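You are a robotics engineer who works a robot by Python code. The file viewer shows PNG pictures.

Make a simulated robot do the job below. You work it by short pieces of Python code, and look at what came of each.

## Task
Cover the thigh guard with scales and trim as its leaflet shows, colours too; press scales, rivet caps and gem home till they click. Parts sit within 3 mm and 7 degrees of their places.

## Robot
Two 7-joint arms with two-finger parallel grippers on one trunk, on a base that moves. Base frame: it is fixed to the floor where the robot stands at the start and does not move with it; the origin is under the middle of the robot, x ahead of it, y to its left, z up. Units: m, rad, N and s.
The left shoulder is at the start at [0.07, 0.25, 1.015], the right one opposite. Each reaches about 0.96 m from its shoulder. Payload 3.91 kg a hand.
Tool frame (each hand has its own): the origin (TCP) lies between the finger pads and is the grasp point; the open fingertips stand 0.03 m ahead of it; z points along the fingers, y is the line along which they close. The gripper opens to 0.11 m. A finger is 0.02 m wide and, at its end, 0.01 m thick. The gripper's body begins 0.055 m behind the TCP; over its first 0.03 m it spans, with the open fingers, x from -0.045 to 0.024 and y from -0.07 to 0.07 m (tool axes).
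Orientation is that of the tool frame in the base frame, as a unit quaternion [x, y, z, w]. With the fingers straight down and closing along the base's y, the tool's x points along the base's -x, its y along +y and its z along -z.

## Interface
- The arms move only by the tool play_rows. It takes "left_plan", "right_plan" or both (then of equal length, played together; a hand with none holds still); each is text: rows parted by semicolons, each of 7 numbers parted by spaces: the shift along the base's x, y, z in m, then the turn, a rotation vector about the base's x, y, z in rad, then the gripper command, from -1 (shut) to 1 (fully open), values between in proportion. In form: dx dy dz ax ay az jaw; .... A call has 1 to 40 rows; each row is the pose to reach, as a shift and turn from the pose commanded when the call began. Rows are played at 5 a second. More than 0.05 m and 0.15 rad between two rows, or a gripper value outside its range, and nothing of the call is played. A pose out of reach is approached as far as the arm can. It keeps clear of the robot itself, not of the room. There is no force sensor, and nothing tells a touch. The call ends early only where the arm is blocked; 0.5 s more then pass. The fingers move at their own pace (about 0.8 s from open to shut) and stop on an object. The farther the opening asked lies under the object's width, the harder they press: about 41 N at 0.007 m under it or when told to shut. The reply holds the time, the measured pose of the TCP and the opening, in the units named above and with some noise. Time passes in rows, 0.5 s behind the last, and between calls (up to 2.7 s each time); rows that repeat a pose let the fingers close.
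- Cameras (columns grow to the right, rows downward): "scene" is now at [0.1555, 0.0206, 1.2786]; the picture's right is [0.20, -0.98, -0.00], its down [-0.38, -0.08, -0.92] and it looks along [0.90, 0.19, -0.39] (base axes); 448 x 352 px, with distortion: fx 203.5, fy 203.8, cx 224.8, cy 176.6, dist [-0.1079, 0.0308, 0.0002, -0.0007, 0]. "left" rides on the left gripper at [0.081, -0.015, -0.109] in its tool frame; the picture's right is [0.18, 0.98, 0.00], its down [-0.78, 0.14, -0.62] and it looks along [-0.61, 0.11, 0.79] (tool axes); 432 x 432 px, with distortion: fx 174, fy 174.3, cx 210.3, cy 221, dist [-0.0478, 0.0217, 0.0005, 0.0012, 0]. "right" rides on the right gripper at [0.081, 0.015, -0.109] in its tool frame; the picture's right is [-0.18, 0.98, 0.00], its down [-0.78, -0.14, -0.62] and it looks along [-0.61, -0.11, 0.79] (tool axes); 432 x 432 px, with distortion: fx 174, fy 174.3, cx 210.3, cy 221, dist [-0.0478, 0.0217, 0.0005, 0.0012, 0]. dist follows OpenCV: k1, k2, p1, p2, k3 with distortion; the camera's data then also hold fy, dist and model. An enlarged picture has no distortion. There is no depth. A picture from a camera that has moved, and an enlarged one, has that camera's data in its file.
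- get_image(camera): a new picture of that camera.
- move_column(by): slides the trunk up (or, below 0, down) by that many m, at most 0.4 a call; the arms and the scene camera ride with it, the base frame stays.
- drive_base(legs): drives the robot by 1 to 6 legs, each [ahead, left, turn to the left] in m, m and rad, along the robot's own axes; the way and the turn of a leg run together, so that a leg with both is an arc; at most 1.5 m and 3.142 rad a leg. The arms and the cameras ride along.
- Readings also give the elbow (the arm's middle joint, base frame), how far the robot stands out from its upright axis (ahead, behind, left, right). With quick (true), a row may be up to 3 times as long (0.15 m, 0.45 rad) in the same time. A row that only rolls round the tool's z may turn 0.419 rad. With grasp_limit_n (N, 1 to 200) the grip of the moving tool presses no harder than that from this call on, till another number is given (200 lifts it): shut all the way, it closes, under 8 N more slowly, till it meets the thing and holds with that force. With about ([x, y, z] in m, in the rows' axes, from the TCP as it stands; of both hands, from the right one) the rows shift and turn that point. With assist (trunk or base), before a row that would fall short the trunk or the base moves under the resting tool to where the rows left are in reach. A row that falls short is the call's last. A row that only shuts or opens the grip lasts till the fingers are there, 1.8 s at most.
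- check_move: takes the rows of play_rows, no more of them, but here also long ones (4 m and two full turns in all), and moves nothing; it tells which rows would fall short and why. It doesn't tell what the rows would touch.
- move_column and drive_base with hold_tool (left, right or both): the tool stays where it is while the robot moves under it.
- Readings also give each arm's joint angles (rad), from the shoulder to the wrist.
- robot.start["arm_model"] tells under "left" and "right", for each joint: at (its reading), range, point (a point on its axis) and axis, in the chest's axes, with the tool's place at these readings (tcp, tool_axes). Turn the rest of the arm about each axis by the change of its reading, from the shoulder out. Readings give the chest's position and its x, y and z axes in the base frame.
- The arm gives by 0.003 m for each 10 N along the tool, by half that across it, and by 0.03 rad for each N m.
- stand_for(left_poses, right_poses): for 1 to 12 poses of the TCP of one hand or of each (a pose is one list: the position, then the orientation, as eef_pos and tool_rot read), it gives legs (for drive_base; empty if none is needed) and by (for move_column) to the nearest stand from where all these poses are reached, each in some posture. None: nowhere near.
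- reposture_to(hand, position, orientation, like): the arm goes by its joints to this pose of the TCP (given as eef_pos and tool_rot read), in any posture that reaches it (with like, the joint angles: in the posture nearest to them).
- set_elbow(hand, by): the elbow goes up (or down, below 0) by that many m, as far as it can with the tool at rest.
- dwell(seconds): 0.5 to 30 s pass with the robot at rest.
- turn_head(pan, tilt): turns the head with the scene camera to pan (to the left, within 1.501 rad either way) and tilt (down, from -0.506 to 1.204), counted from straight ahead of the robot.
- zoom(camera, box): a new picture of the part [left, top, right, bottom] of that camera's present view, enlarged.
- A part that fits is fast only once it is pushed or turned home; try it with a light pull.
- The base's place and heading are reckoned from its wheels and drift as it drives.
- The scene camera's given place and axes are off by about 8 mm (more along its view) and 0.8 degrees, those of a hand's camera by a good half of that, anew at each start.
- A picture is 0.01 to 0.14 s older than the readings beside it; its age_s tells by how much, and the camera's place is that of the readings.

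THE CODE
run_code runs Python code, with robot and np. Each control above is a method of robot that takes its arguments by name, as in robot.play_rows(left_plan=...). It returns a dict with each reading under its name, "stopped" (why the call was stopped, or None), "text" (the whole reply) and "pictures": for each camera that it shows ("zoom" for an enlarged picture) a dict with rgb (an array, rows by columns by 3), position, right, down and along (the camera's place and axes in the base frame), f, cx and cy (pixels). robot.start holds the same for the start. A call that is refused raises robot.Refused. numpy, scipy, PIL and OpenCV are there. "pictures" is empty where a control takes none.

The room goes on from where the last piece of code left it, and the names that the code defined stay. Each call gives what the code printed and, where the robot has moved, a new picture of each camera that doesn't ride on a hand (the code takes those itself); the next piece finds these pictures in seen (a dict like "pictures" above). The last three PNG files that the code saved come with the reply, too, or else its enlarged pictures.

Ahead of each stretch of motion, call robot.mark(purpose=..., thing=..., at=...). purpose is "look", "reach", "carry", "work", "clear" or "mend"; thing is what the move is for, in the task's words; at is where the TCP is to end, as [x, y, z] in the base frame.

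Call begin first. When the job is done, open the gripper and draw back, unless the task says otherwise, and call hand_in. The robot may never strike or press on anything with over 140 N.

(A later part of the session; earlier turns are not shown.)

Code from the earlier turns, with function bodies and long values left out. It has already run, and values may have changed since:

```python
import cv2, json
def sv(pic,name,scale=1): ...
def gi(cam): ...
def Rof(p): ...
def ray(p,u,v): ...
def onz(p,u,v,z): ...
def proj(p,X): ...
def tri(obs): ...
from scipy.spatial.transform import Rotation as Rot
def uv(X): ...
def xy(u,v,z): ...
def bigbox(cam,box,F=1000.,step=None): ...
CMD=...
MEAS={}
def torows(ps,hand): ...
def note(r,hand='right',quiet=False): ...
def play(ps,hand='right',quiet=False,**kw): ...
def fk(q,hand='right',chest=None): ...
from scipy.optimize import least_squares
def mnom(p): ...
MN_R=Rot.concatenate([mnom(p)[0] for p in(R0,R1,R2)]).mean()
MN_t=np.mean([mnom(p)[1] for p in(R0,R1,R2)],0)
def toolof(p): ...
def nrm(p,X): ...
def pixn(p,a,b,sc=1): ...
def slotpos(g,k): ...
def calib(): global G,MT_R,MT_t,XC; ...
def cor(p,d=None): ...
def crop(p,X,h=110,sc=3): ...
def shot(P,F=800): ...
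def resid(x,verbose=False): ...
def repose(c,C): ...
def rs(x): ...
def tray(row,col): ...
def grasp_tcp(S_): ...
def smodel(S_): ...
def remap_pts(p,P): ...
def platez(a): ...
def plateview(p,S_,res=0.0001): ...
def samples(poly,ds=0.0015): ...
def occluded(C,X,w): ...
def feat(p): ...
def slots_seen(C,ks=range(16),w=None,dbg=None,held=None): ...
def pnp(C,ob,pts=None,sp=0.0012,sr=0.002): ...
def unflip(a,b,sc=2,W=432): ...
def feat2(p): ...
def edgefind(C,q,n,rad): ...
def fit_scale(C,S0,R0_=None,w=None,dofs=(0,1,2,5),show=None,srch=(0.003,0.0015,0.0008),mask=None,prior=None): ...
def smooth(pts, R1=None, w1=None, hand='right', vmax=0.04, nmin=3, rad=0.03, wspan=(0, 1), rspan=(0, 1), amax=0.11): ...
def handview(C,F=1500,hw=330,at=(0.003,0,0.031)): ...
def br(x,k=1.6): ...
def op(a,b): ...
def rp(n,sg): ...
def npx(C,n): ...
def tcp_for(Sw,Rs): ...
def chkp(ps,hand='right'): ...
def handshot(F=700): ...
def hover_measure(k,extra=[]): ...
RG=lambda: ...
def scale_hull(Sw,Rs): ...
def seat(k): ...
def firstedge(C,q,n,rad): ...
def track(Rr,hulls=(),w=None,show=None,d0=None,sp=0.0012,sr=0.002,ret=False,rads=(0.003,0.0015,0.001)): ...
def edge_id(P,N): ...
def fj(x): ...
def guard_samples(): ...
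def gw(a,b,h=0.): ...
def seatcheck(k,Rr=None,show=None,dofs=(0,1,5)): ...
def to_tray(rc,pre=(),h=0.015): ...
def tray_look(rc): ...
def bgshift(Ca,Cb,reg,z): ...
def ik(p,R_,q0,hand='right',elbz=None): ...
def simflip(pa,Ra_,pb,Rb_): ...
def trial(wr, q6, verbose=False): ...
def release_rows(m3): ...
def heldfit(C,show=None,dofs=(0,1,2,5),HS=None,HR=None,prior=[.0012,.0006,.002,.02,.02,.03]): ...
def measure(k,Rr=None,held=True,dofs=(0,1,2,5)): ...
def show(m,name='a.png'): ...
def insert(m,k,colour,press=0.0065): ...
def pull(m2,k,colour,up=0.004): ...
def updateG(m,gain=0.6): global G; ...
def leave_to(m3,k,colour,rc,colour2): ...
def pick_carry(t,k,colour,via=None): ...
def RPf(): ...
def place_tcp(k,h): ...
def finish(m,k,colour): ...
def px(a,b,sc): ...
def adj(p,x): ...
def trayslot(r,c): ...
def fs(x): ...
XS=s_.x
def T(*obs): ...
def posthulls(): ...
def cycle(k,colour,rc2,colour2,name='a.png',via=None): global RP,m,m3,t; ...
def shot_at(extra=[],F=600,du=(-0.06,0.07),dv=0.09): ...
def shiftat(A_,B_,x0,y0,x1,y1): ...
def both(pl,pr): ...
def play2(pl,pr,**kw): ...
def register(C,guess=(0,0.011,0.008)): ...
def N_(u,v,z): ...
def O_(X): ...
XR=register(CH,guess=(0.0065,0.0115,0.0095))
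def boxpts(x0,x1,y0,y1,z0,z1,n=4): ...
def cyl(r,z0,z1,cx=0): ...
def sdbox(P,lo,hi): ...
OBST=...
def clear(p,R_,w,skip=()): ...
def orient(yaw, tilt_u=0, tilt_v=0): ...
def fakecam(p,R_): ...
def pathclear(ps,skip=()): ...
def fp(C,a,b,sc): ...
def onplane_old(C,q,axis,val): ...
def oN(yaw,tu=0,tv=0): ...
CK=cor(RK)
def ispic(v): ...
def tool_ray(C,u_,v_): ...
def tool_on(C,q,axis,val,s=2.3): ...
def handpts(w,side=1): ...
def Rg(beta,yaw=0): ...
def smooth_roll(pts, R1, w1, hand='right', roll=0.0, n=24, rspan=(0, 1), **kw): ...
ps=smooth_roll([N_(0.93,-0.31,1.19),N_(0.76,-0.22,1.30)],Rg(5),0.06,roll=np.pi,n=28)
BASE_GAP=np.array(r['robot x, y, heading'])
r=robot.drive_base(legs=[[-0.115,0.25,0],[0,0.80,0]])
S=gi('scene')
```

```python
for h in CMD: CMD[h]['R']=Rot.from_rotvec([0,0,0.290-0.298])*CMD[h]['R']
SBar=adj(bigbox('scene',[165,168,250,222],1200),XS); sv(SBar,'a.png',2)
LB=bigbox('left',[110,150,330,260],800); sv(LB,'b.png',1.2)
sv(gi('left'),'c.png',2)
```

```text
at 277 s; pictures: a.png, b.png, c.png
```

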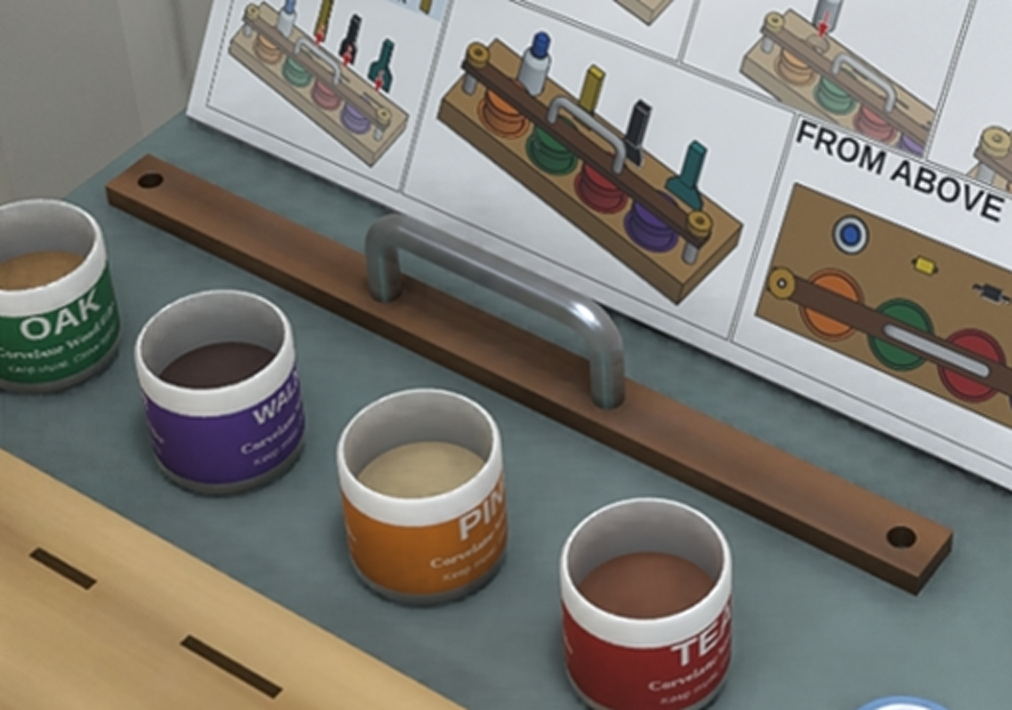

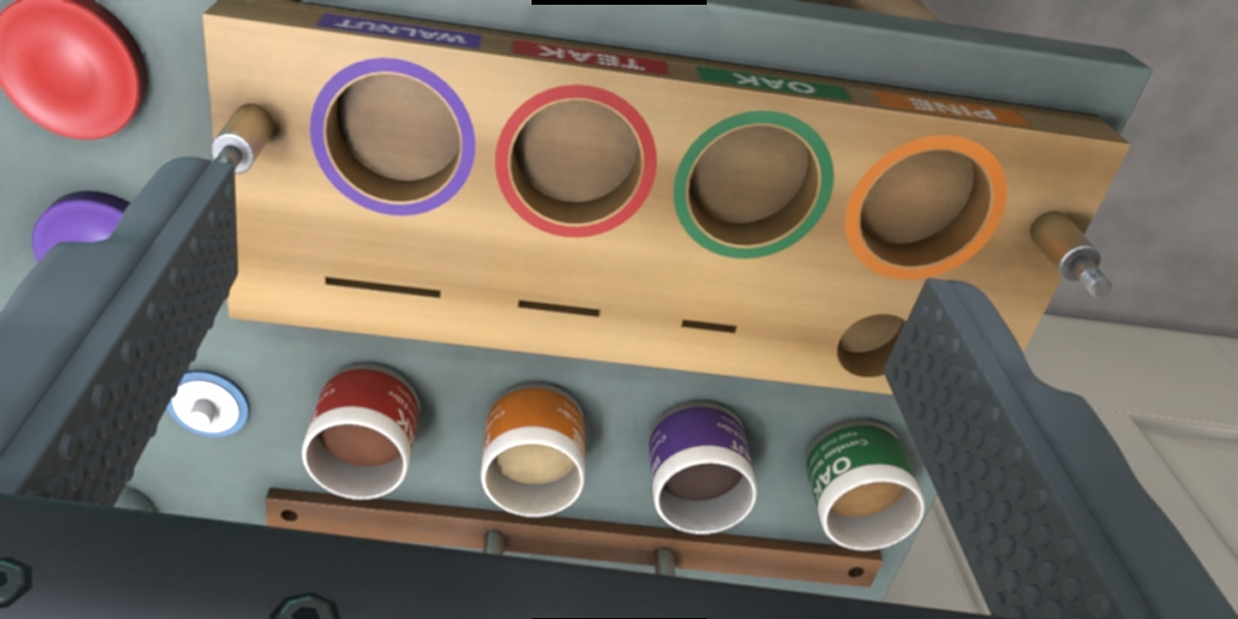

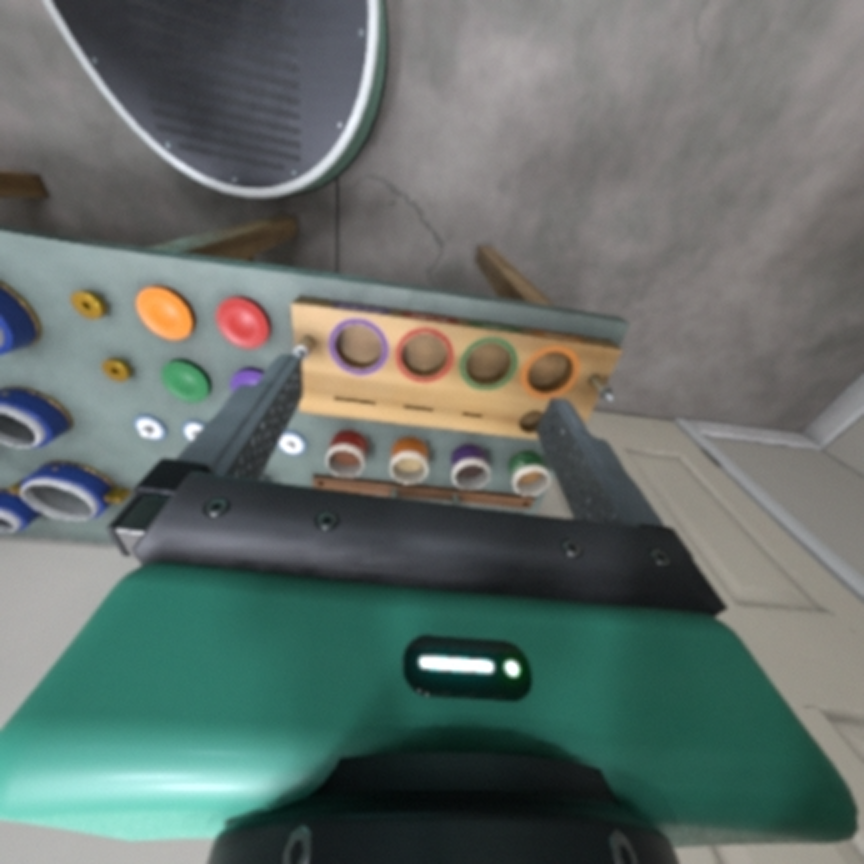

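```python
def P2(p,q,s): return (p,(q[0]+.5)/s-.5,(q[1]+.5)/s-.5)
pairs=dict(holeR=((901,537),(289,515)),holeL=((150,181),(856,572)),cornRF=((919,577),(267,497)),cornRB=((952,532),(267,526)),cornLB=((149,154),(872,586)),footR=((608,401),(494,537)),footL=((386,292),(665,554)))
for k,(a_,b_) in pairs.items():
    X,e=tri([P2(SBar,a_,2),P2(LB,b_,1.2)]); print(k,uv(X),np.round(e,4),'| scene',uv(onz(*P2(SBar,a_,2),0.808)),'left',uv(onz(*P2(LB,b_,1.2),0.808)))
print('LF',uv(onz(*P2(SBar,(106,186),2),0.808)))
def onu(p,q,s,uu,axis=0):
    o,d=ray(*P2(p,q,s)); return uv(o+d*(uu-uv(o)[axis])/uv(d)[axis])
uF=uv(onz(*P2(SBar,(919,577),2),0.808))[0]
print('thick',onu(SBar,(919,577),2,uF),onu(SBar,(918,594),2,uF))
uH=uv(onz(*P2(SBar,(608,401),2),0.808))[0]
for q in [(495,268),(495,251),(495,285),(606,340),(382,240)]: print('handle',q,onu(SBar,q,2,uH))
for q in [(188,115),(1011,492)]: print('leaflet foot',uv(onz(*P2(SBar,q,2),0.798)))
Sc=adj(S,XS)
for q in [(492,283),(713,338)]: print('leaflet top',[onu(Sc,q,2.5,uu) for uu in (1.03,1.06,1.09)])
print('leaflet feet',uv(onz(*P2(Sc,(650,523),2.5),0.798)),uv(onz(*P2(Sc,(446,440),2.5),0.798)))
```

```text
holeR [0.8749 1.3548 0.8016] [0.0028 0.0028] | scene [0.8662 1.3506 0.808 ] left [0.8722 1.3566 0.808 ]
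holeL [0.8764 1.7061 0.79  ] [0.0043 0.0043] | scene [0.8571 1.6836 0.808 ] left [0.8637 1.6984 0.808 ]
cornRF [0.8649 1.3418 0.7993] [0.0026 0.0026] | scene [0.8548 1.337  0.808 ] left [0.8597 1.3443 0.808 ]
cornRB [0.8862 1.3419 0.8018] [0.0027 0.0027] | scene [0.8777 1.338  0.808 ] left [0.8835 1.3437 0.808 ]
cornLB [0.8927 1.7242 0.7848] [0.0043 0.0043] | scene [0.8689 1.6959 0.808 ] left [0.8742 1.7126 0.808 ]
footR [0.8742 1.4755 0.7989] [0.0041 0.0041] | scene [0.8619 1.4669 0.808 ] left [0.8704 1.4762 0.808 ]
footL [0.8769 1.5819 0.7937] [0.004 0.004] | scene [0.8607 1.5671 0.808 ] left [0.8677 1.5795 0.808 ]
LF [0.8452 1.6953 0.808 ]
thick [0.8548 1.337  0.808 ] [0.8548 1.3368 0.7999]
handle (495, 268) [0.8619 1.5148 0.8454]
handle (495, 251) [0.8619 1.5143 0.8535]
handle (495, 285) [0.8619 1.5153 0.8372]
handle (606, 340) [0.8619 1.467  0.837 ]
handle (382, 240) [0.8619 1.5676 0.8321]
leaflet foot [0.9043 1.7112 0.798 ]
leaflet foot [0.9133 1.3347 0.798 ]
leaflet top [array([1.03  , 1.6901, 1.0702]), array([1.06  , 1.7176, 1.0549]), array([1.09  , 1.7451, 1.0395])]
leaflet top [array([1.03  , 1.2869, 1.0823]), array([1.06  , 1.2956, 1.0675]), array([1.09  , 1.3043, 1.0528])]
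leaflet feet [0.9252 1.2959 0.798 ] [0.893  1.7148 0.798 ]
at 277 s; pictures: none, as the robot has not moved
```

```python
RLb=orient(np.pi/2+0.026)
ps=smooth([xy(0.80,1.515,1.04),xy(0.868,1.524,0.93)],RLb,0.038,'left',vmax=0.045,amax=0.13,rspan=(0,0.92),rad=0.08)
print(len(ps)); print(robot.check_move(left_plan=torows(ps,'left'))['text'])
```

```text
21
every row is in reach
at 277 s; pictures: scene
```

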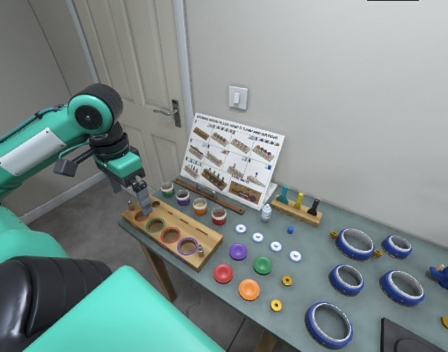

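```python
robot.mark(purpose='reach',thing='long bar, to rake the trim out from behind the board',at=list(xy(0.868,1.524,0.855)))
r=play(ps,'left')
L1=bigbox('left',[120,60,330,300],600); sv(L1,'a.png',1.2)
SB2=adj(bigbox('scene',[160,140,260,222],1200),XS); sv(SB2,'b.png',1.7)
```

```text
t 281.2 stop None uvz [0.8692 1.5211 0.9302] err mm [ 1.2 -2.9  0.2] rot [0.002 0.001 0.002] w 0.0383 elb [0.52 1.64 1.18] q [ 1.707  1.143 -1.854  1.543  1.628 -1.412  1.998]
at 281 s; pictures: scene, a.png, b.png
```

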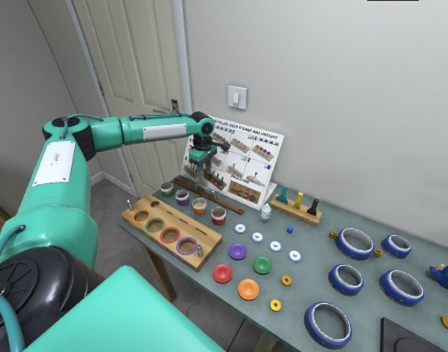

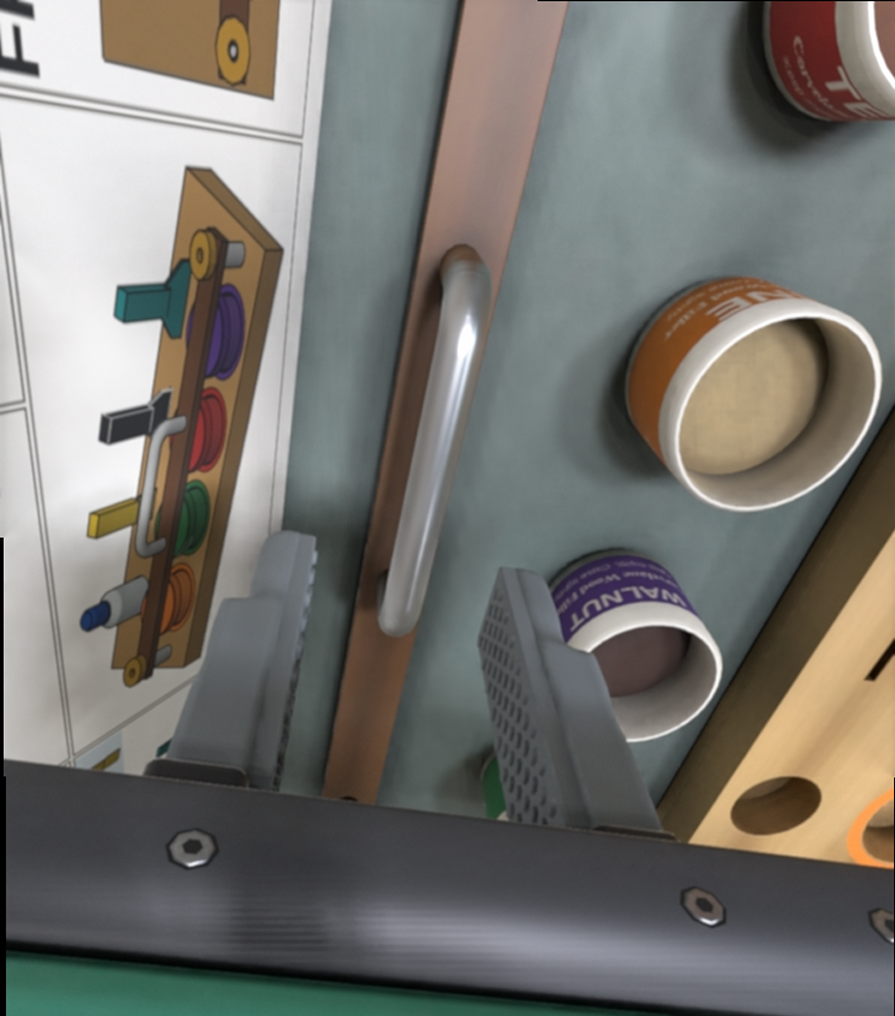

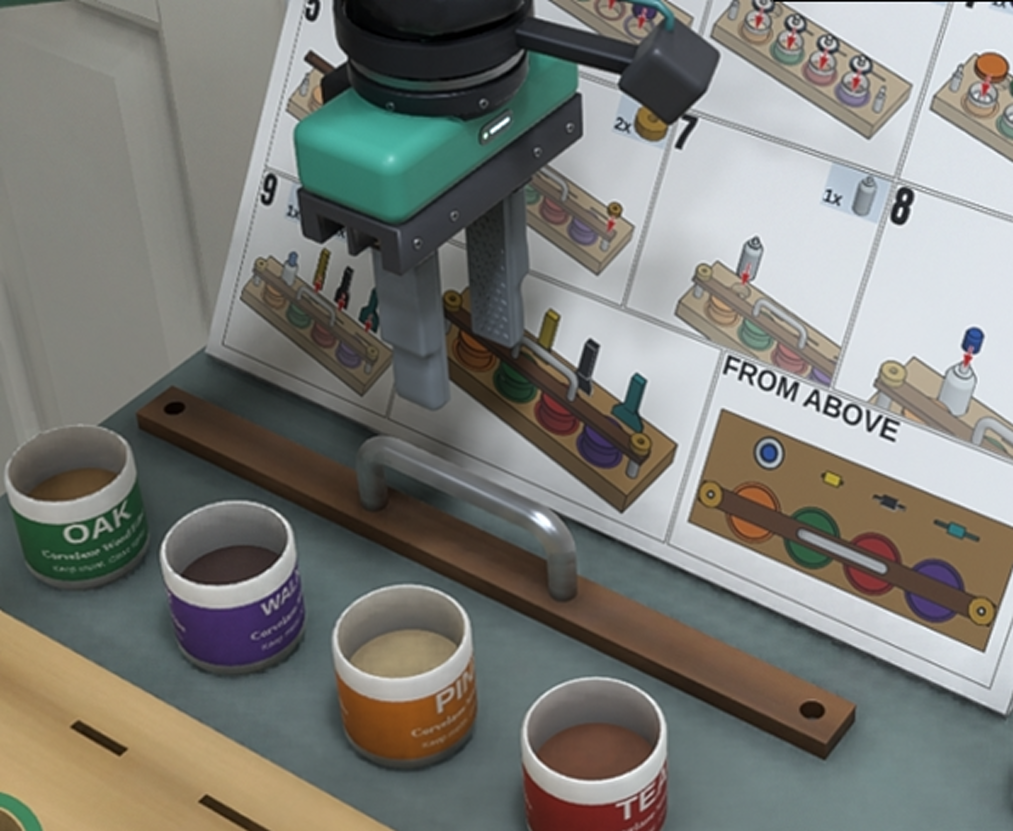

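```python
Ra_=bigbox('right',[55,165,385,345],600); La_=bigbox('left',[45,165,375,345],600)
sv(Ra_,'a.png',1); sv(La_,'b.png',1)
print(MT_t, MT_R.as_matrix())
```

```text
[ 0.0788  0.0121 -0.1097] [[-0.1788 -0.774  -0.6074]
 [ 0.9839 -0.1429 -0.1075]
 [-0.0036 -0.6168  0.7871]]
at 281 s; pictures: a.png, b.png
```

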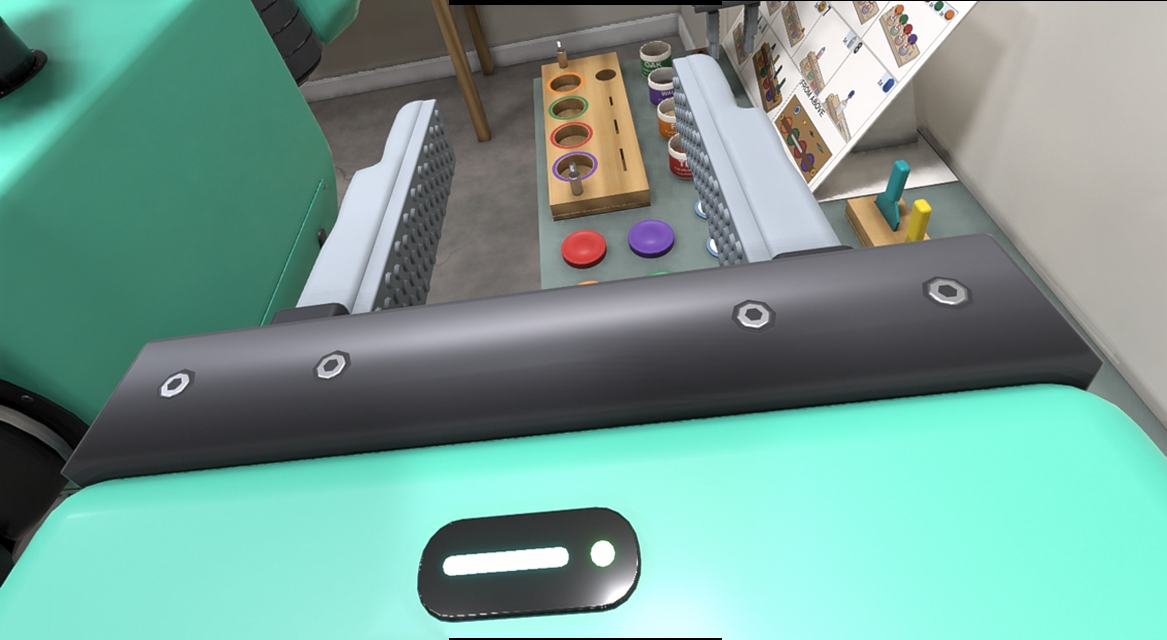

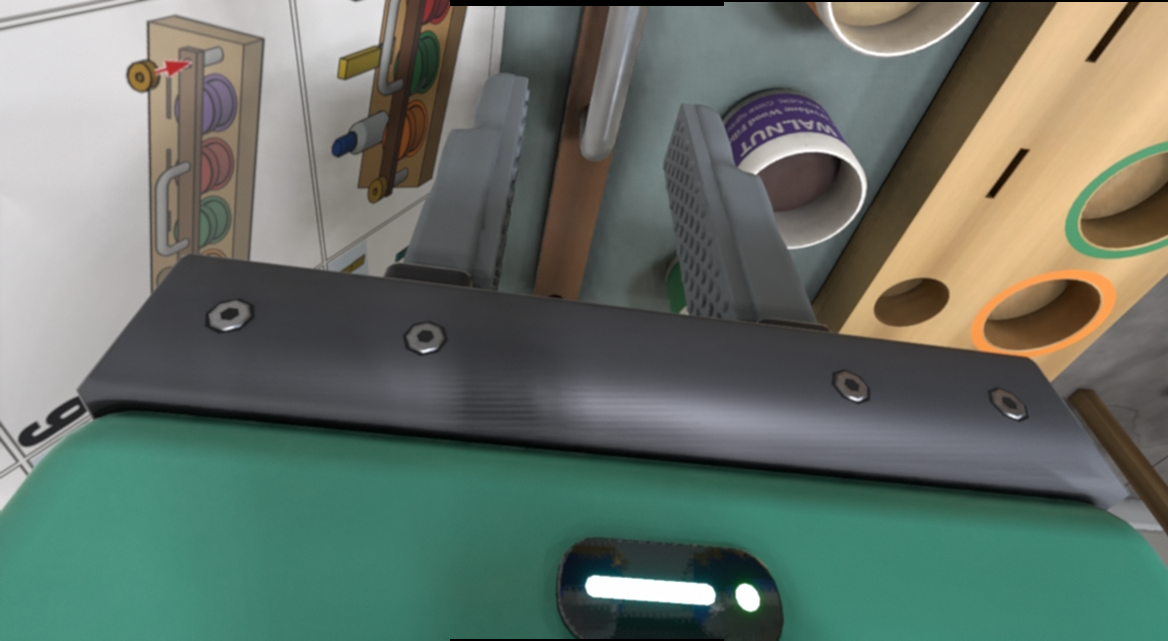

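```python
Rac=cor(Ra_)
fr=[(176,384),(332,365),(753,314),(947,291),(147,343),(990,234),(62,472),(1102,362),(602,553)]
fl=[(229,315),(425,338),(851,386),(1008,404),(189,255),(1032,358),(78,390),(1128,497),(747,597)]
X3=[tool_on(Rac,q,0,0.0217,1) for q in fr[:8]]+[tool_on(Rac,fr[8],0,0.0222,1)]
wR=MEAS['right']['w']; wL=MEAS['left']['w']
tA=tool_on(Rac,(437,101),0,0.01,1); tB=tool_on(Rac,(673,60),0,0.01,1); print(np.round(X3,4),tA,tB,wR,wL)
X3+= [tA+[0,(wR-wL)/2,0],tB-[0,(wR-wL)/2,0]]; fl+=[(529,77),(682,104)]
X3=np.array(X3)
# nominal mount of the left camera
LN_t=np.array([0.081,-0.015,-0.109]); Mn=MN_R.as_matrix(); Sy=np.diag([1,-1,1]); LN_R=Rot.from_matrix(Sy@Mn@np.diag([-1,1,1]))
print(MN_t,np.round(LN_R.as_matrix().T,2))
LN_t=np.array(MN_t)*[1,-1,1]
def fL(x):
    c=(LN_R*Rot.from_rotvec(x[3:])).inv().apply(X3-LN_t-x[:3]); q=c[:,:2]/c[:,2:]*La_['f']+[La_['cx'],La_['cy']]
    return np.r_[(q-fl).ravel()/1.0,x[:3]/0.004,x[3:]/0.008]
s_=least_squares(fL,np.zeros(6),x_scale=1e-3,loss='soft_l1'); print(s_.x,np.round(s_.fun,1))
LT_t=LN_t+s_.x[:3]; LT_R=LN_R*Rot.from_rotvec(s_.x[3:])
def corl(p):
    Rt=Rot.from_matrix(Rof(p))*LN_R.inv(); tp=np.array(p['position'])-Rt.apply(LN_t)
    q=dict(p); M=(Rt*LT_R).as_matrix(); q.update(position=tp+Rt.apply(LT_t),right=M[:,0],down=M[:,1],along=M[:,2],tp=tp,tR=Rt); return q
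L1c=corl(L1); print(uv(L1c['tp']),uv(MEAS['left']['p']))
for q in [(462,1),(567,1),(322,797),(375,803),(418,250),(510,250)]: print('bar edge',uv(onz(*P2(L1c,q,1.2),0.806)))
for q in [(462,350),(410,570)]: print('handle',uv(onz(*P2(L1c,q,1.2),0.842)))
print('foot',uv(onz(*P2(L1c,(463,268),1.2),0.806)),uv(onz(*P2(L1c,(398,590),1.2),0.806)))
print(tri([P2(L1c,(463,268),1.2),P2(SBar,(608,401),2)]))
```

```text
[[ 0.0217 -0.0478 -0.0628]
 [ 0.0217 -0.0263 -0.0627]
 [ 0.0217  0.0258 -0.0627]
 [ 0.0217  0.0473 -0.0627]
 [ 0.0217 -0.0565 -0.0549]
 [ 0.0217  0.0562 -0.0548]
 [ 0.0217 -0.0566 -0.0737]
 [ 0.0217  0.0562 -0.0736]
 [ 0.0222  0.0064 -0.0873]] [ 0.01   -0.03    0.0281] [0.01   0.0307 0.029 ] 0.0594 0.0383
[ 0.0809  0.0137 -0.1095] [[ 0.18  0.98 -0.  ]
 [-0.78  0.14 -0.61]
 [-0.61  0.11  0.79]]
[-0.0024 -0.0048  0.002   0.0018  0.0082 -0.005 ] [ 0.7 -0.5  2.2 -1.1  0.2 -0.7 -1.2 -0.5 -5.3 -0.1  0.4  2.7 -0.3  1.5 -0.1 -2.9 -0.8  1.1  1.4  2.5  2.3 -0.2 -0.6 -1.2  0.5  0.2  1.  -0.6]
[0.8697 1.5227 0.9297] [0.8692 1.5211 0.9302]
bar edge [0.8773 1.4187 0.806 ]
bar edge [0.8533 1.4134 0.806 ]
bar edge [0.8665 1.6912 0.806 ]
bar edge [0.8416 1.69   0.806 ]
bar edge [0.8753 1.4696 0.806 ]
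bar edge [0.8504 1.4642 0.806 ]
handle [0.8616 1.4845 0.842 ]
handle [0.8599 1.5481 0.842 ]
foot [0.8619 1.4711 0.806 ] [0.8566 1.5763 0.806 ]
(array([0.3899, 1.659 , 0.8062]), [0.0016622904646342081, 0.0016622904646337114])
at 281 s; pictures: none, as the robot has not moved
```

```python
d=xy(0.8603,1.5235,0.854)-0.5*(L1c['tp']+MEAS['left']['p'])
pg=CMD['left']['p']+d; RLb=orient(np.pi/2+0.036)
BAR_HOME=dict(p=pg.copy(),R=RLb,base=np.array(MEAS['r']['robot x, y, heading']))
ps=smooth([pg+[0,0,0.04],pg],RLb,0.034,'left',vmax=0.03,nmin=5)
ps+=[(pg,RLb,0.0)]*2
r=play(ps,'left',grasp_limit_n=15)
robot.mark(purpose='carry',thing='long bar',at=list(pg+[0,0,0.03]))
r=play(smooth([pg+[0,0,0.025]],None,0.0,'left',nmin=4),'left')
SB3=adj(bigbox('scene',[160,140,260,222],1200),XS); sv(SB3,'b.png',1.7)
```

```text
t 285.1 stop None uvz [0.8577 1.5238 0.8544] err mm [-1.1 -1.8  0.3] rot [ 0.002 -0.003 -0.002] w 0.0 elb [0.52 1.64 1.16] q [ 1.595  1.14  -1.895  1.538  1.588 -1.265  2.012]
t 286.2 stop None uvz [0.8579 1.5241 0.8793] err mm [-0.9 -1.5  0.2] rot [ 0.002 -0.003 -0.002] w 0.0 elb [0.52 1.64 1.17] q [ 1.646  1.154 -1.906  1.557  1.602 -1.302  2.014]
at 286 s; pictures: scene, b.png
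```

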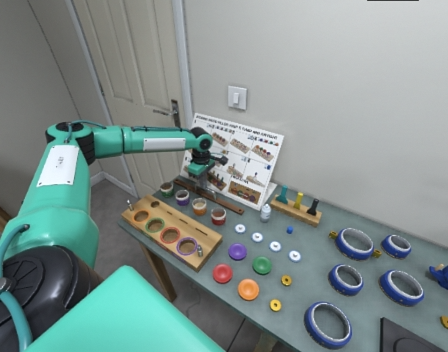

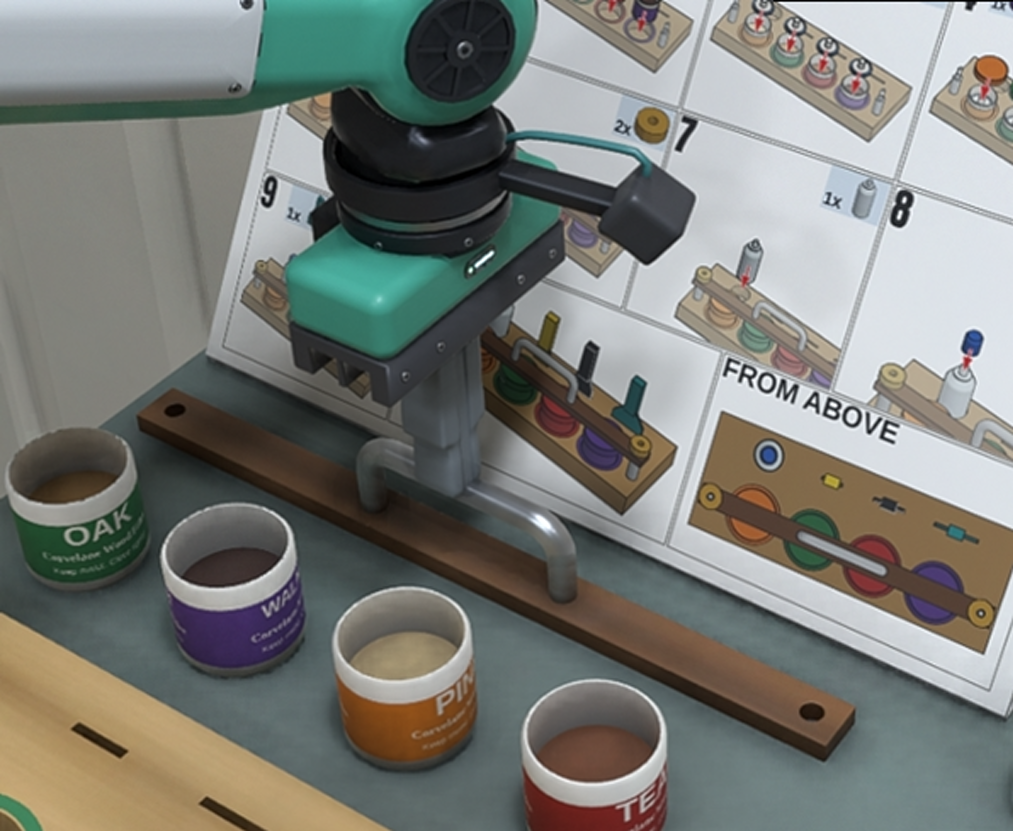

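```python
L2=corl(bigbox('left',[120,60,330,300],600)); sv(L2,'a.png',1)
robot.mark(purpose='mend',thing='long bar, gripped by its wooden part',at=list(xy(0.8625,1.44,0.832)))
pg=CMD['left']['p']+xy(0.8635,1.435,0.8315)-0.5*(L2['tp']+MEAS['left']['p'])
ps=smooth([CMD['left']['p']+xy(0,-0.03,0.008),pg+[0,0,0.05],pg],RLb,0.04,'left',vmax=0.035,wspan=(0,0.4))
ps+=[(pg,RLb,0.0)]*2
r=play(ps,'left',grasp_limit_n=15)
SB3=adj(bigbox('scene',[160,140,260,222],1200),XS); sv(SB3,'b.png',1.7)
```

```text
t 290.0 stop None uvz [0.8626 1.4352 0.831 ] err mm [-1.7 -0.8 -0.3] rot [ 0.004  0.005 -0.005] w 0.0239 elb [0.57 1.62 1.15] q [ 1.545  1.011 -1.899  1.604  1.543 -1.225  2.213]
at 290 s; pictures: scene, a.png, b.png
```

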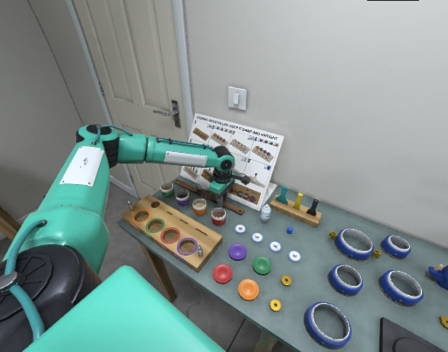

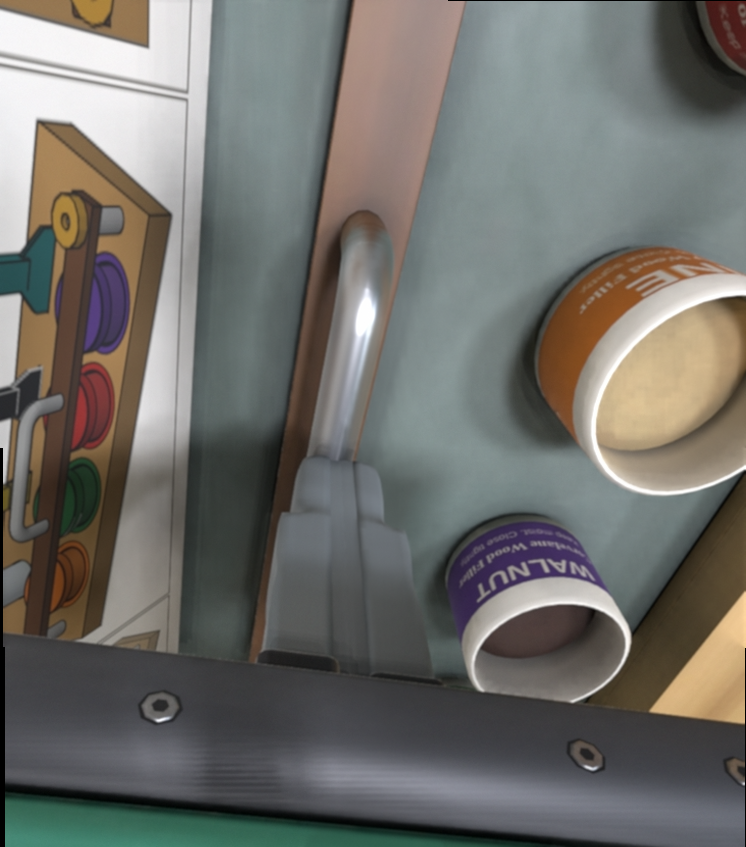

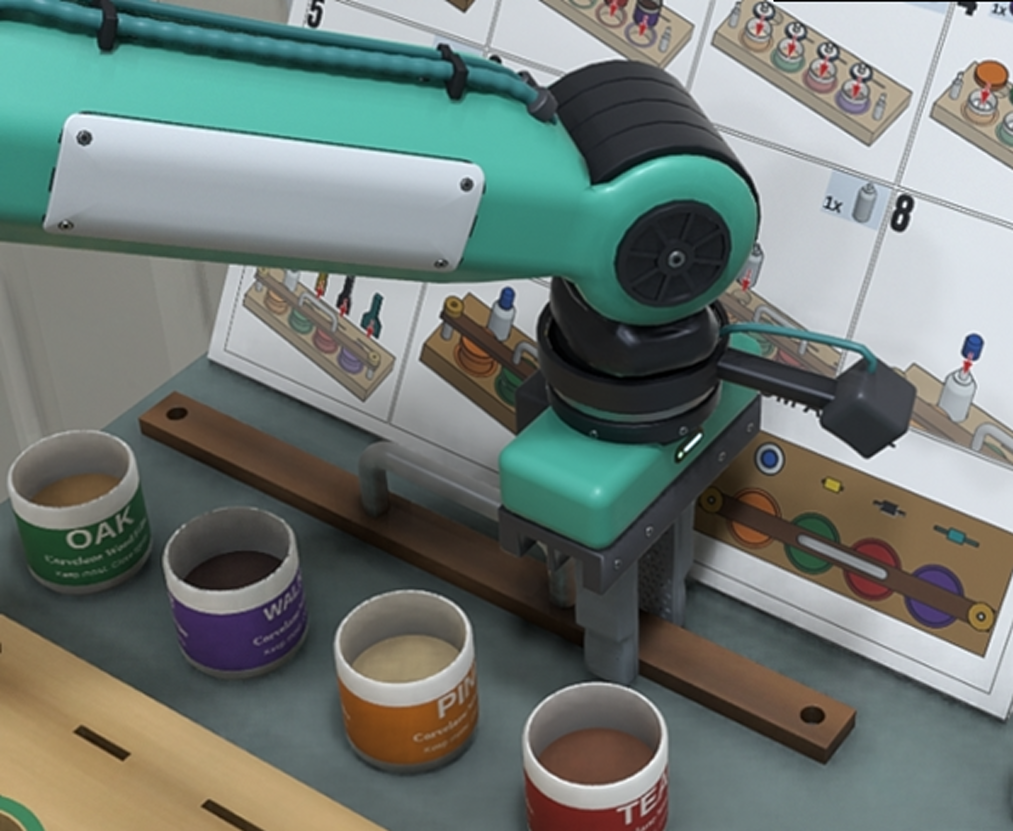

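```python
robot.mark(purpose='carry',thing='long bar',at=list(pg+[0,0,0.008]))
r=play(smooth([pg+[0,0,0.008]],None,0.0,'left',nmin=3),'left')
SB4=adj(bigbox('scene',[160,140,260,222],1200),XS); sv(SB4,'b.png',1.7)
```

```text
t 290.8 stop None uvz [0.8625 1.4351 0.831 ] err mm [-1.7 -0.9 -8.3] rot [ 0.006  0.005 -0.005] w 0.0239 elb [0.57 1.62 1.15] q [ 1.546  1.016 -1.899  1.614  1.538 -1.229  2.222]
at 291 s; pictures: scene, b.png
```

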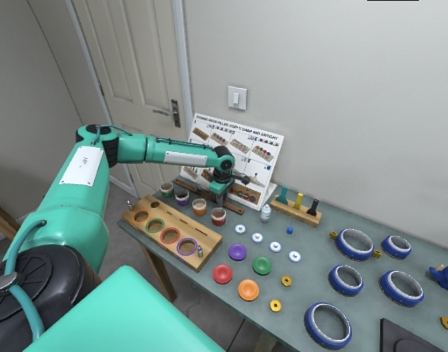

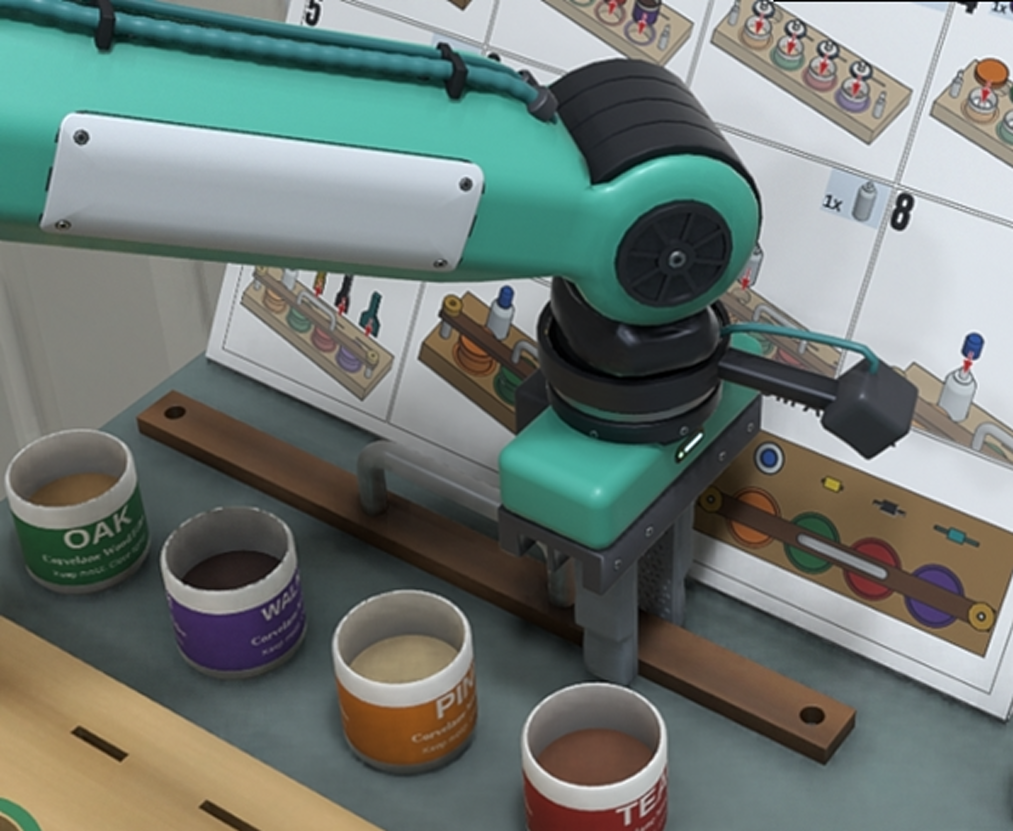

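```python
def Rl(beta,yaw=0): return Rot.from_rotvec([0,0,yaw])*oN(np.pi/2,0,-(np.pi/2-np.radians(beta)))
p0=CMD['left']['p'].copy()
ps=[(p0-[0,0,0.006],RLb,0.04)]
CM=CMD['left']; CMD['left']=dict(p=p0-[0,0,0.006],R=RLb,w=0.04)
ps+=smooth([p0+[0,0,0.12],xy(0.68,1.40,1.28)],Rl(55),0.05,'left',vmax=0.046,rad=0.08,rspan=(0.2,1))
CMD['left']=CM
print(len(ps),robot.check_move(left_plan=torows(ps,'left'))['text'])
robot.mark(purpose='clear',thing='long bar (fixed, left where it lies)',at=list(ps[-1][0]))
r=play(ps,'left',grasp_limit_n=200)
def legs_to(way):
    x,y,h=MEAS['r']['robot x, y, heading']; out=[]
    for (X,Y,H) in way:
        d=np.array([X-x,Y-y]); hm=(h+H)/2; out.append([float(d@[np.cos(hm),np.sin(hm)]),float(d@[-np.sin(hm),np.cos(hm)]),float(H-h)]); x,y,h=X,Y,H
    return out
def drive(way,**kw):
    b0=np.array(MEAS['r']['robot x, y, heading']); lg=legs_to(way); print(np.round(lg,3))
    r=robot.drive_base(legs=lg,**kw); note(r,quiet=True); b1=np.array(r['robot x, y, heading']); print('stop',r['stopped'],'base',uv(np.r_[b1[:2],0]),b1[2])
    for h in CMD:
        Rz=Rot.from_rotvec([0,0,b1[2]-b0[2]]); CMD[h]['R']=Rz*CMD[h]['R']; CMD[h]['p']=Rz.apply(CMD[h]['p']-np.r_[b0[:2],0])+np.r_[b1[:2],0]
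        print(h,'cmd-meas',np.round(uv(CMD[h]['p']-MEAS[h]['p'])*1e3,1),np.round((CMD[h]['R']*MEAS[h]['R'].inv()).as_rotvec(),3))
    return r
w1=xy(0.245,0.24,0)
robot.mark(purpose='reach',thing='trim behind the wiring board',at=list(N_(1.065,-0.22,0.88)))
r=robot.turn_head(pan=-0.55,tilt=0.8); note(r,quiet=True)
r=drive([(w1[0],w1[1],0.298),(BASE_GAP[0],BASE_GAP[1],0.298)])
S=gi('scene'); sv(S,'a.png',2.5)
```

```text
19 every row is in reach
t 295.4 stop None uvz [0.6795 1.3989 1.2805] err mm [-0.5 -1.1  0.5] rot [ 0.005 -0.006 -0.006] w 0.0502 elb [0.42 1.68 1.22] q [ 2.166  1.351 -1.47   1.873  2.414 -1.742  2.416]
[[-0.01  -0.801  0.008]
 [ 0.111 -0.251  0.   ]]
stop None base [ 0.3647 -0.0372  0.    ] 0.321
right cmd-meas [0.2 2.9 0.3] [ 0.004 -0.003 -0.003]
left cmd-meas [ 0.1  0.4 -0.8] [-0.005  0.005  0.001]
at 303 s; pictures: scene, a.png
```

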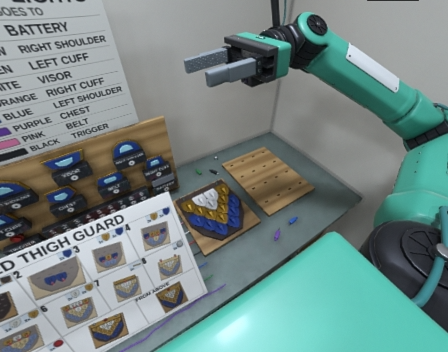

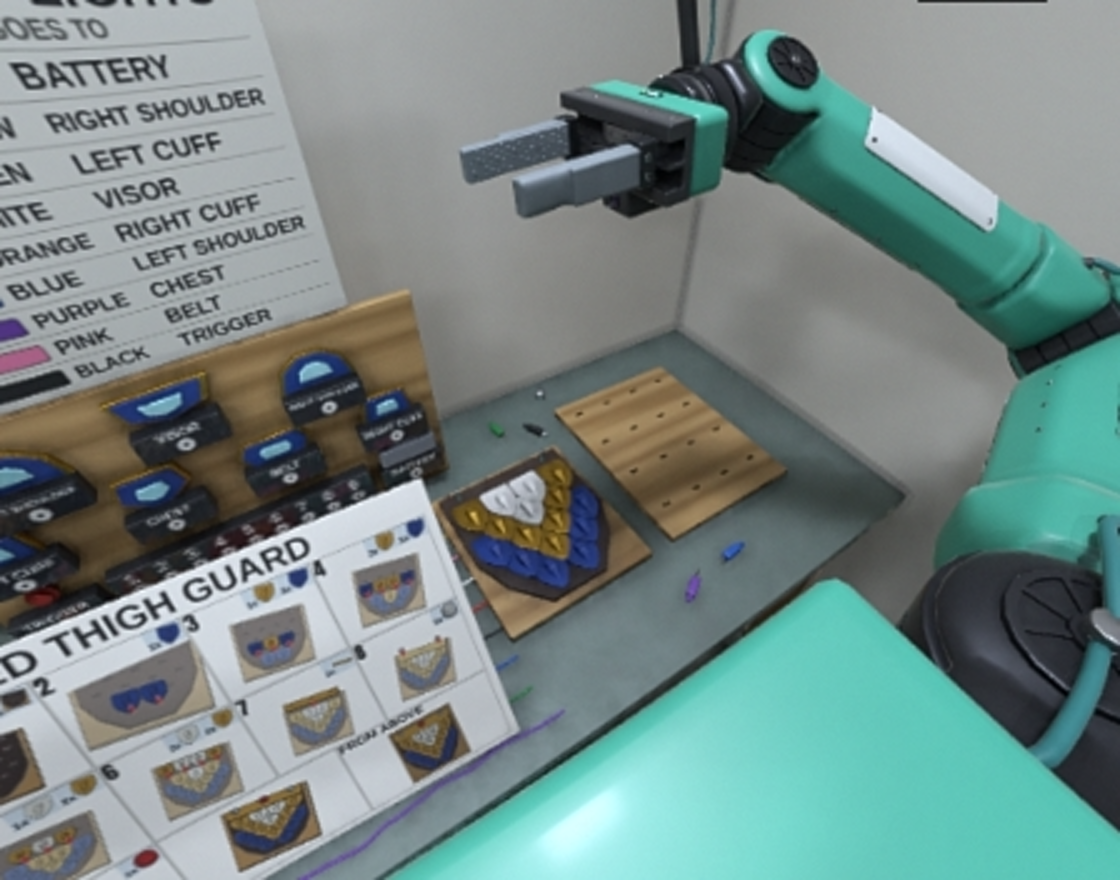

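```python
SR=adj(bigbox('scene',[160,100,325,265],1100),XS); SR['tp']=MEAS['right']['p']; SR['tR']=MEAS['right']['R']
im=SR['rgb'].copy()
for r_ in range(4):
    for c_ in range(4):
        q=proj(SR,N_(*uv(trayslot(r_,c_))))[0]; cv2.circle(im,(int(q[0]),int(q[1])),2,(255,0,0),-1)
for P in [(1.0157,-0.222,1.104),(1.0157,-0.222,0.798),(1.086,-0.433,0.805),(1.129,-0.80,0.798)]:
    q=proj(SR,N_(*P))[0]; cv2.circle(im,(int(q[0]),int(q[1])),2,(255,0,0),-1)
sv(im,'a.png',1.1)
print([np.round(uv(trayslot(r_,c_)),4) for r_ in range(4) for c_ in (0,3)])
```

```text
[array([ 0.7755, -0.4576,  0.8111]), array([ 0.7745, -0.6316,  0.8111]), array([ 0.8515, -0.458 ,  0.8111]), array([ 0.8505, -0.632 ,  0.8111]), array([ 0.9275, -0.4584,  0.8111]), array([ 0.9265, -0.6324,  0.8111]), array([ 1.0035, -0.4589,  0.8111]), array([ 1.0025, -0.6329,  0.8111])]
at 303 s; pictures: a.png
```

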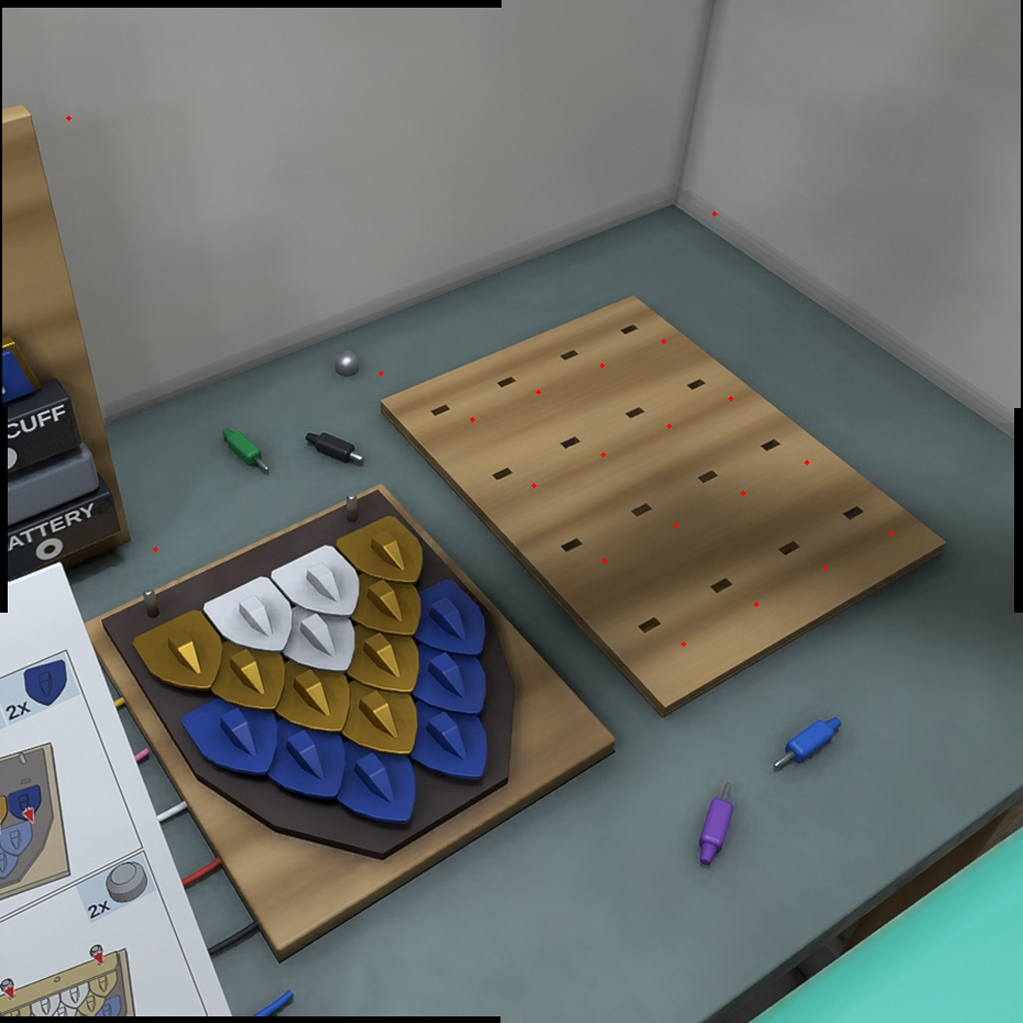

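```python
obs={(3,0):(440,410),(3,1):(506,381),(3,2):(569,355),(3,3):(628,329),(2,0):(502,473),(2,3):(696,384),(1,0):(571,544),(1,3):(770,444),(0,0):(649,625),(0,1):(721,585),(0,2):(789,548),(0,3):(853,512)}
def o2n(X,x):
    X=np.atleast_2d(X); pv=xy(0.85,-0.45,0); return pv+Rot.from_rotvec([0,0,x[2]]).apply(X-pv)+xy(x[0],x[1],0)
s_=least_squares(lambda x:np.r_[(proj(SR,o2n(np.array([trayslot(*k) for k in obs]),x)+[0,0,x[3]])-(np.array(list(obs.values()))+.5)/1.1+.5).ravel(),x[3]/0.002],np.zeros(4),x_scale=1e-3); print(s_.x,np.abs(s_.fun).mean())
XR_prev=XR.copy(); XR=s_.x.copy()
for nm,q,z in [('tray BL',(381,403),0.811),('BR',(632,296),0.811),('FR',(945,543),0.811),('FL',(665,707),0.811),('FLbottom',(665,716),0.798),('cap1',(347,363),0.806),('green',(243,448),0.803),('black',(333,447),0.803),('blue tip',(776,768),0.803),('blue end',(840,722),0.803),('purple tip',(728,786),0.803),('purple end',(706,864),0.803),('corner',(675,204),0.798),('board foot',(130,541),0.798),('guardFR',(614,743),0.811),('guardBR',(380,486),0.811),('front edge',(1020,787),0.798),('front edge',(700,1015),0.798)]:
    print(nm,O_(onz(*P2(SR,q,1.1),z)+[0,0,0]))
print(O_(np.r_[MEAS['r']['robot x, y, heading'][:2],0]),MEAS['r']['robot x, y, heading'][2]-0.3-XR[2])
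print(onplane_old(SR,((24+.5)/1.1,(106+.5)/1.1),2,1.104),onplane_old(SR,((31+.5)/1.1,(113+.5)/1.1),2,1.104))
```

```text
[ 0.0279  0.0207  0.0355 -0.0006] 0.38869967417653895
tray BL [ 1.0305 -0.4262  0.811 ]
BR [ 1.0327 -0.6622  0.811 ]
FR [ 0.7242 -0.6614  0.811 ]
FL [ 0.7258 -0.4256  0.811 ]
FLbottom [ 0.7266 -0.4292  0.798 ]
cap1 [ 1.0868 -0.4314  0.806 ]
green [ 1.0494 -0.3244  0.803 ]
black [ 1.0169 -0.3781  0.803 ]
blue tip [ 0.666  -0.4555  0.803 ]
blue end [ 0.668  -0.5081  0.803 ]
purple tip [ 0.672  -0.4252  0.803 ]
purple end [ 0.6445 -0.3836  0.803 ]
corner [ 1.129  -0.7964  0.798 ]
board foot [ 1.0154 -0.2237  0.798 ]
guardFR [ 0.723  -0.3859  0.811 ]
guardBR [ 0.9604 -0.3816  0.811 ]
front edge [ 0.5868 -0.5641  0.798 ]
front edge [ 0.5898 -0.3305  0.798 ]
[ 0.351  -0.0399  0.    ] -0.014518052809595935
[ 1.0205 -0.2212  1.104 ] [ 1.0124 -0.2216  1.104 ]
at 303 s; pictures: none, as the robot has not moved
```

```python
OBST['poster']=([1.022,-0.16,1.1],[1.03,0.30,1.4])
CMD['right']['p']=0.5*(CMD['right']['p']+MEAS['right']['p'])
ps=smooth([N_(0.96,-0.33,1.06),N_(1.062,-0.30,0.915),N_(1.062,-0.243,0.885)],Rg(24),0.0,vmax=0.046,rad=0.07)
print(len(ps),pathclear(ps)); print(robot.check_move(right_plan=torows(ps,'right'))['text'])
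```

```text
20 (('body/wall', 0.009499999999999953), 19)
every row is in reach
at 303 s; pictures: scene
```

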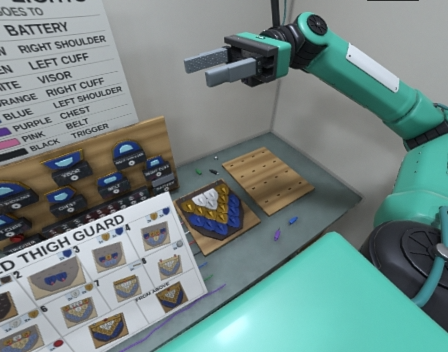

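```python
ps=smooth([N_(0.96,-0.33,1.06),N_(1.056,-0.30,0.915),N_(1.056,-0.241,0.885)],Rg(24),0.0,vmax=0.046,rad=0.07)
robot.mark(purpose='look',thing='brace of the wiring board, which shuts the trim in',at=list(N_(1.056,-0.21,0.885)))
r=play(ps)
CB1=cor(bigbox('right',[60,40,380,290],500)); sv(CB1,'a.png',1.1)
```

```text
t 307.9 stop None uvz [ 1.0761 -0.2137  0.8857] err mm [-0.3 -0.5  0.7] rot [-0.002  0.     0.003] w 0.0 elb [ 0.73 -0.51  1.01] q [ 1.072  0.663 -1.166  1.093  2.351 -1.206  1.611]
at 308 s; pictures: scene, a.png
```

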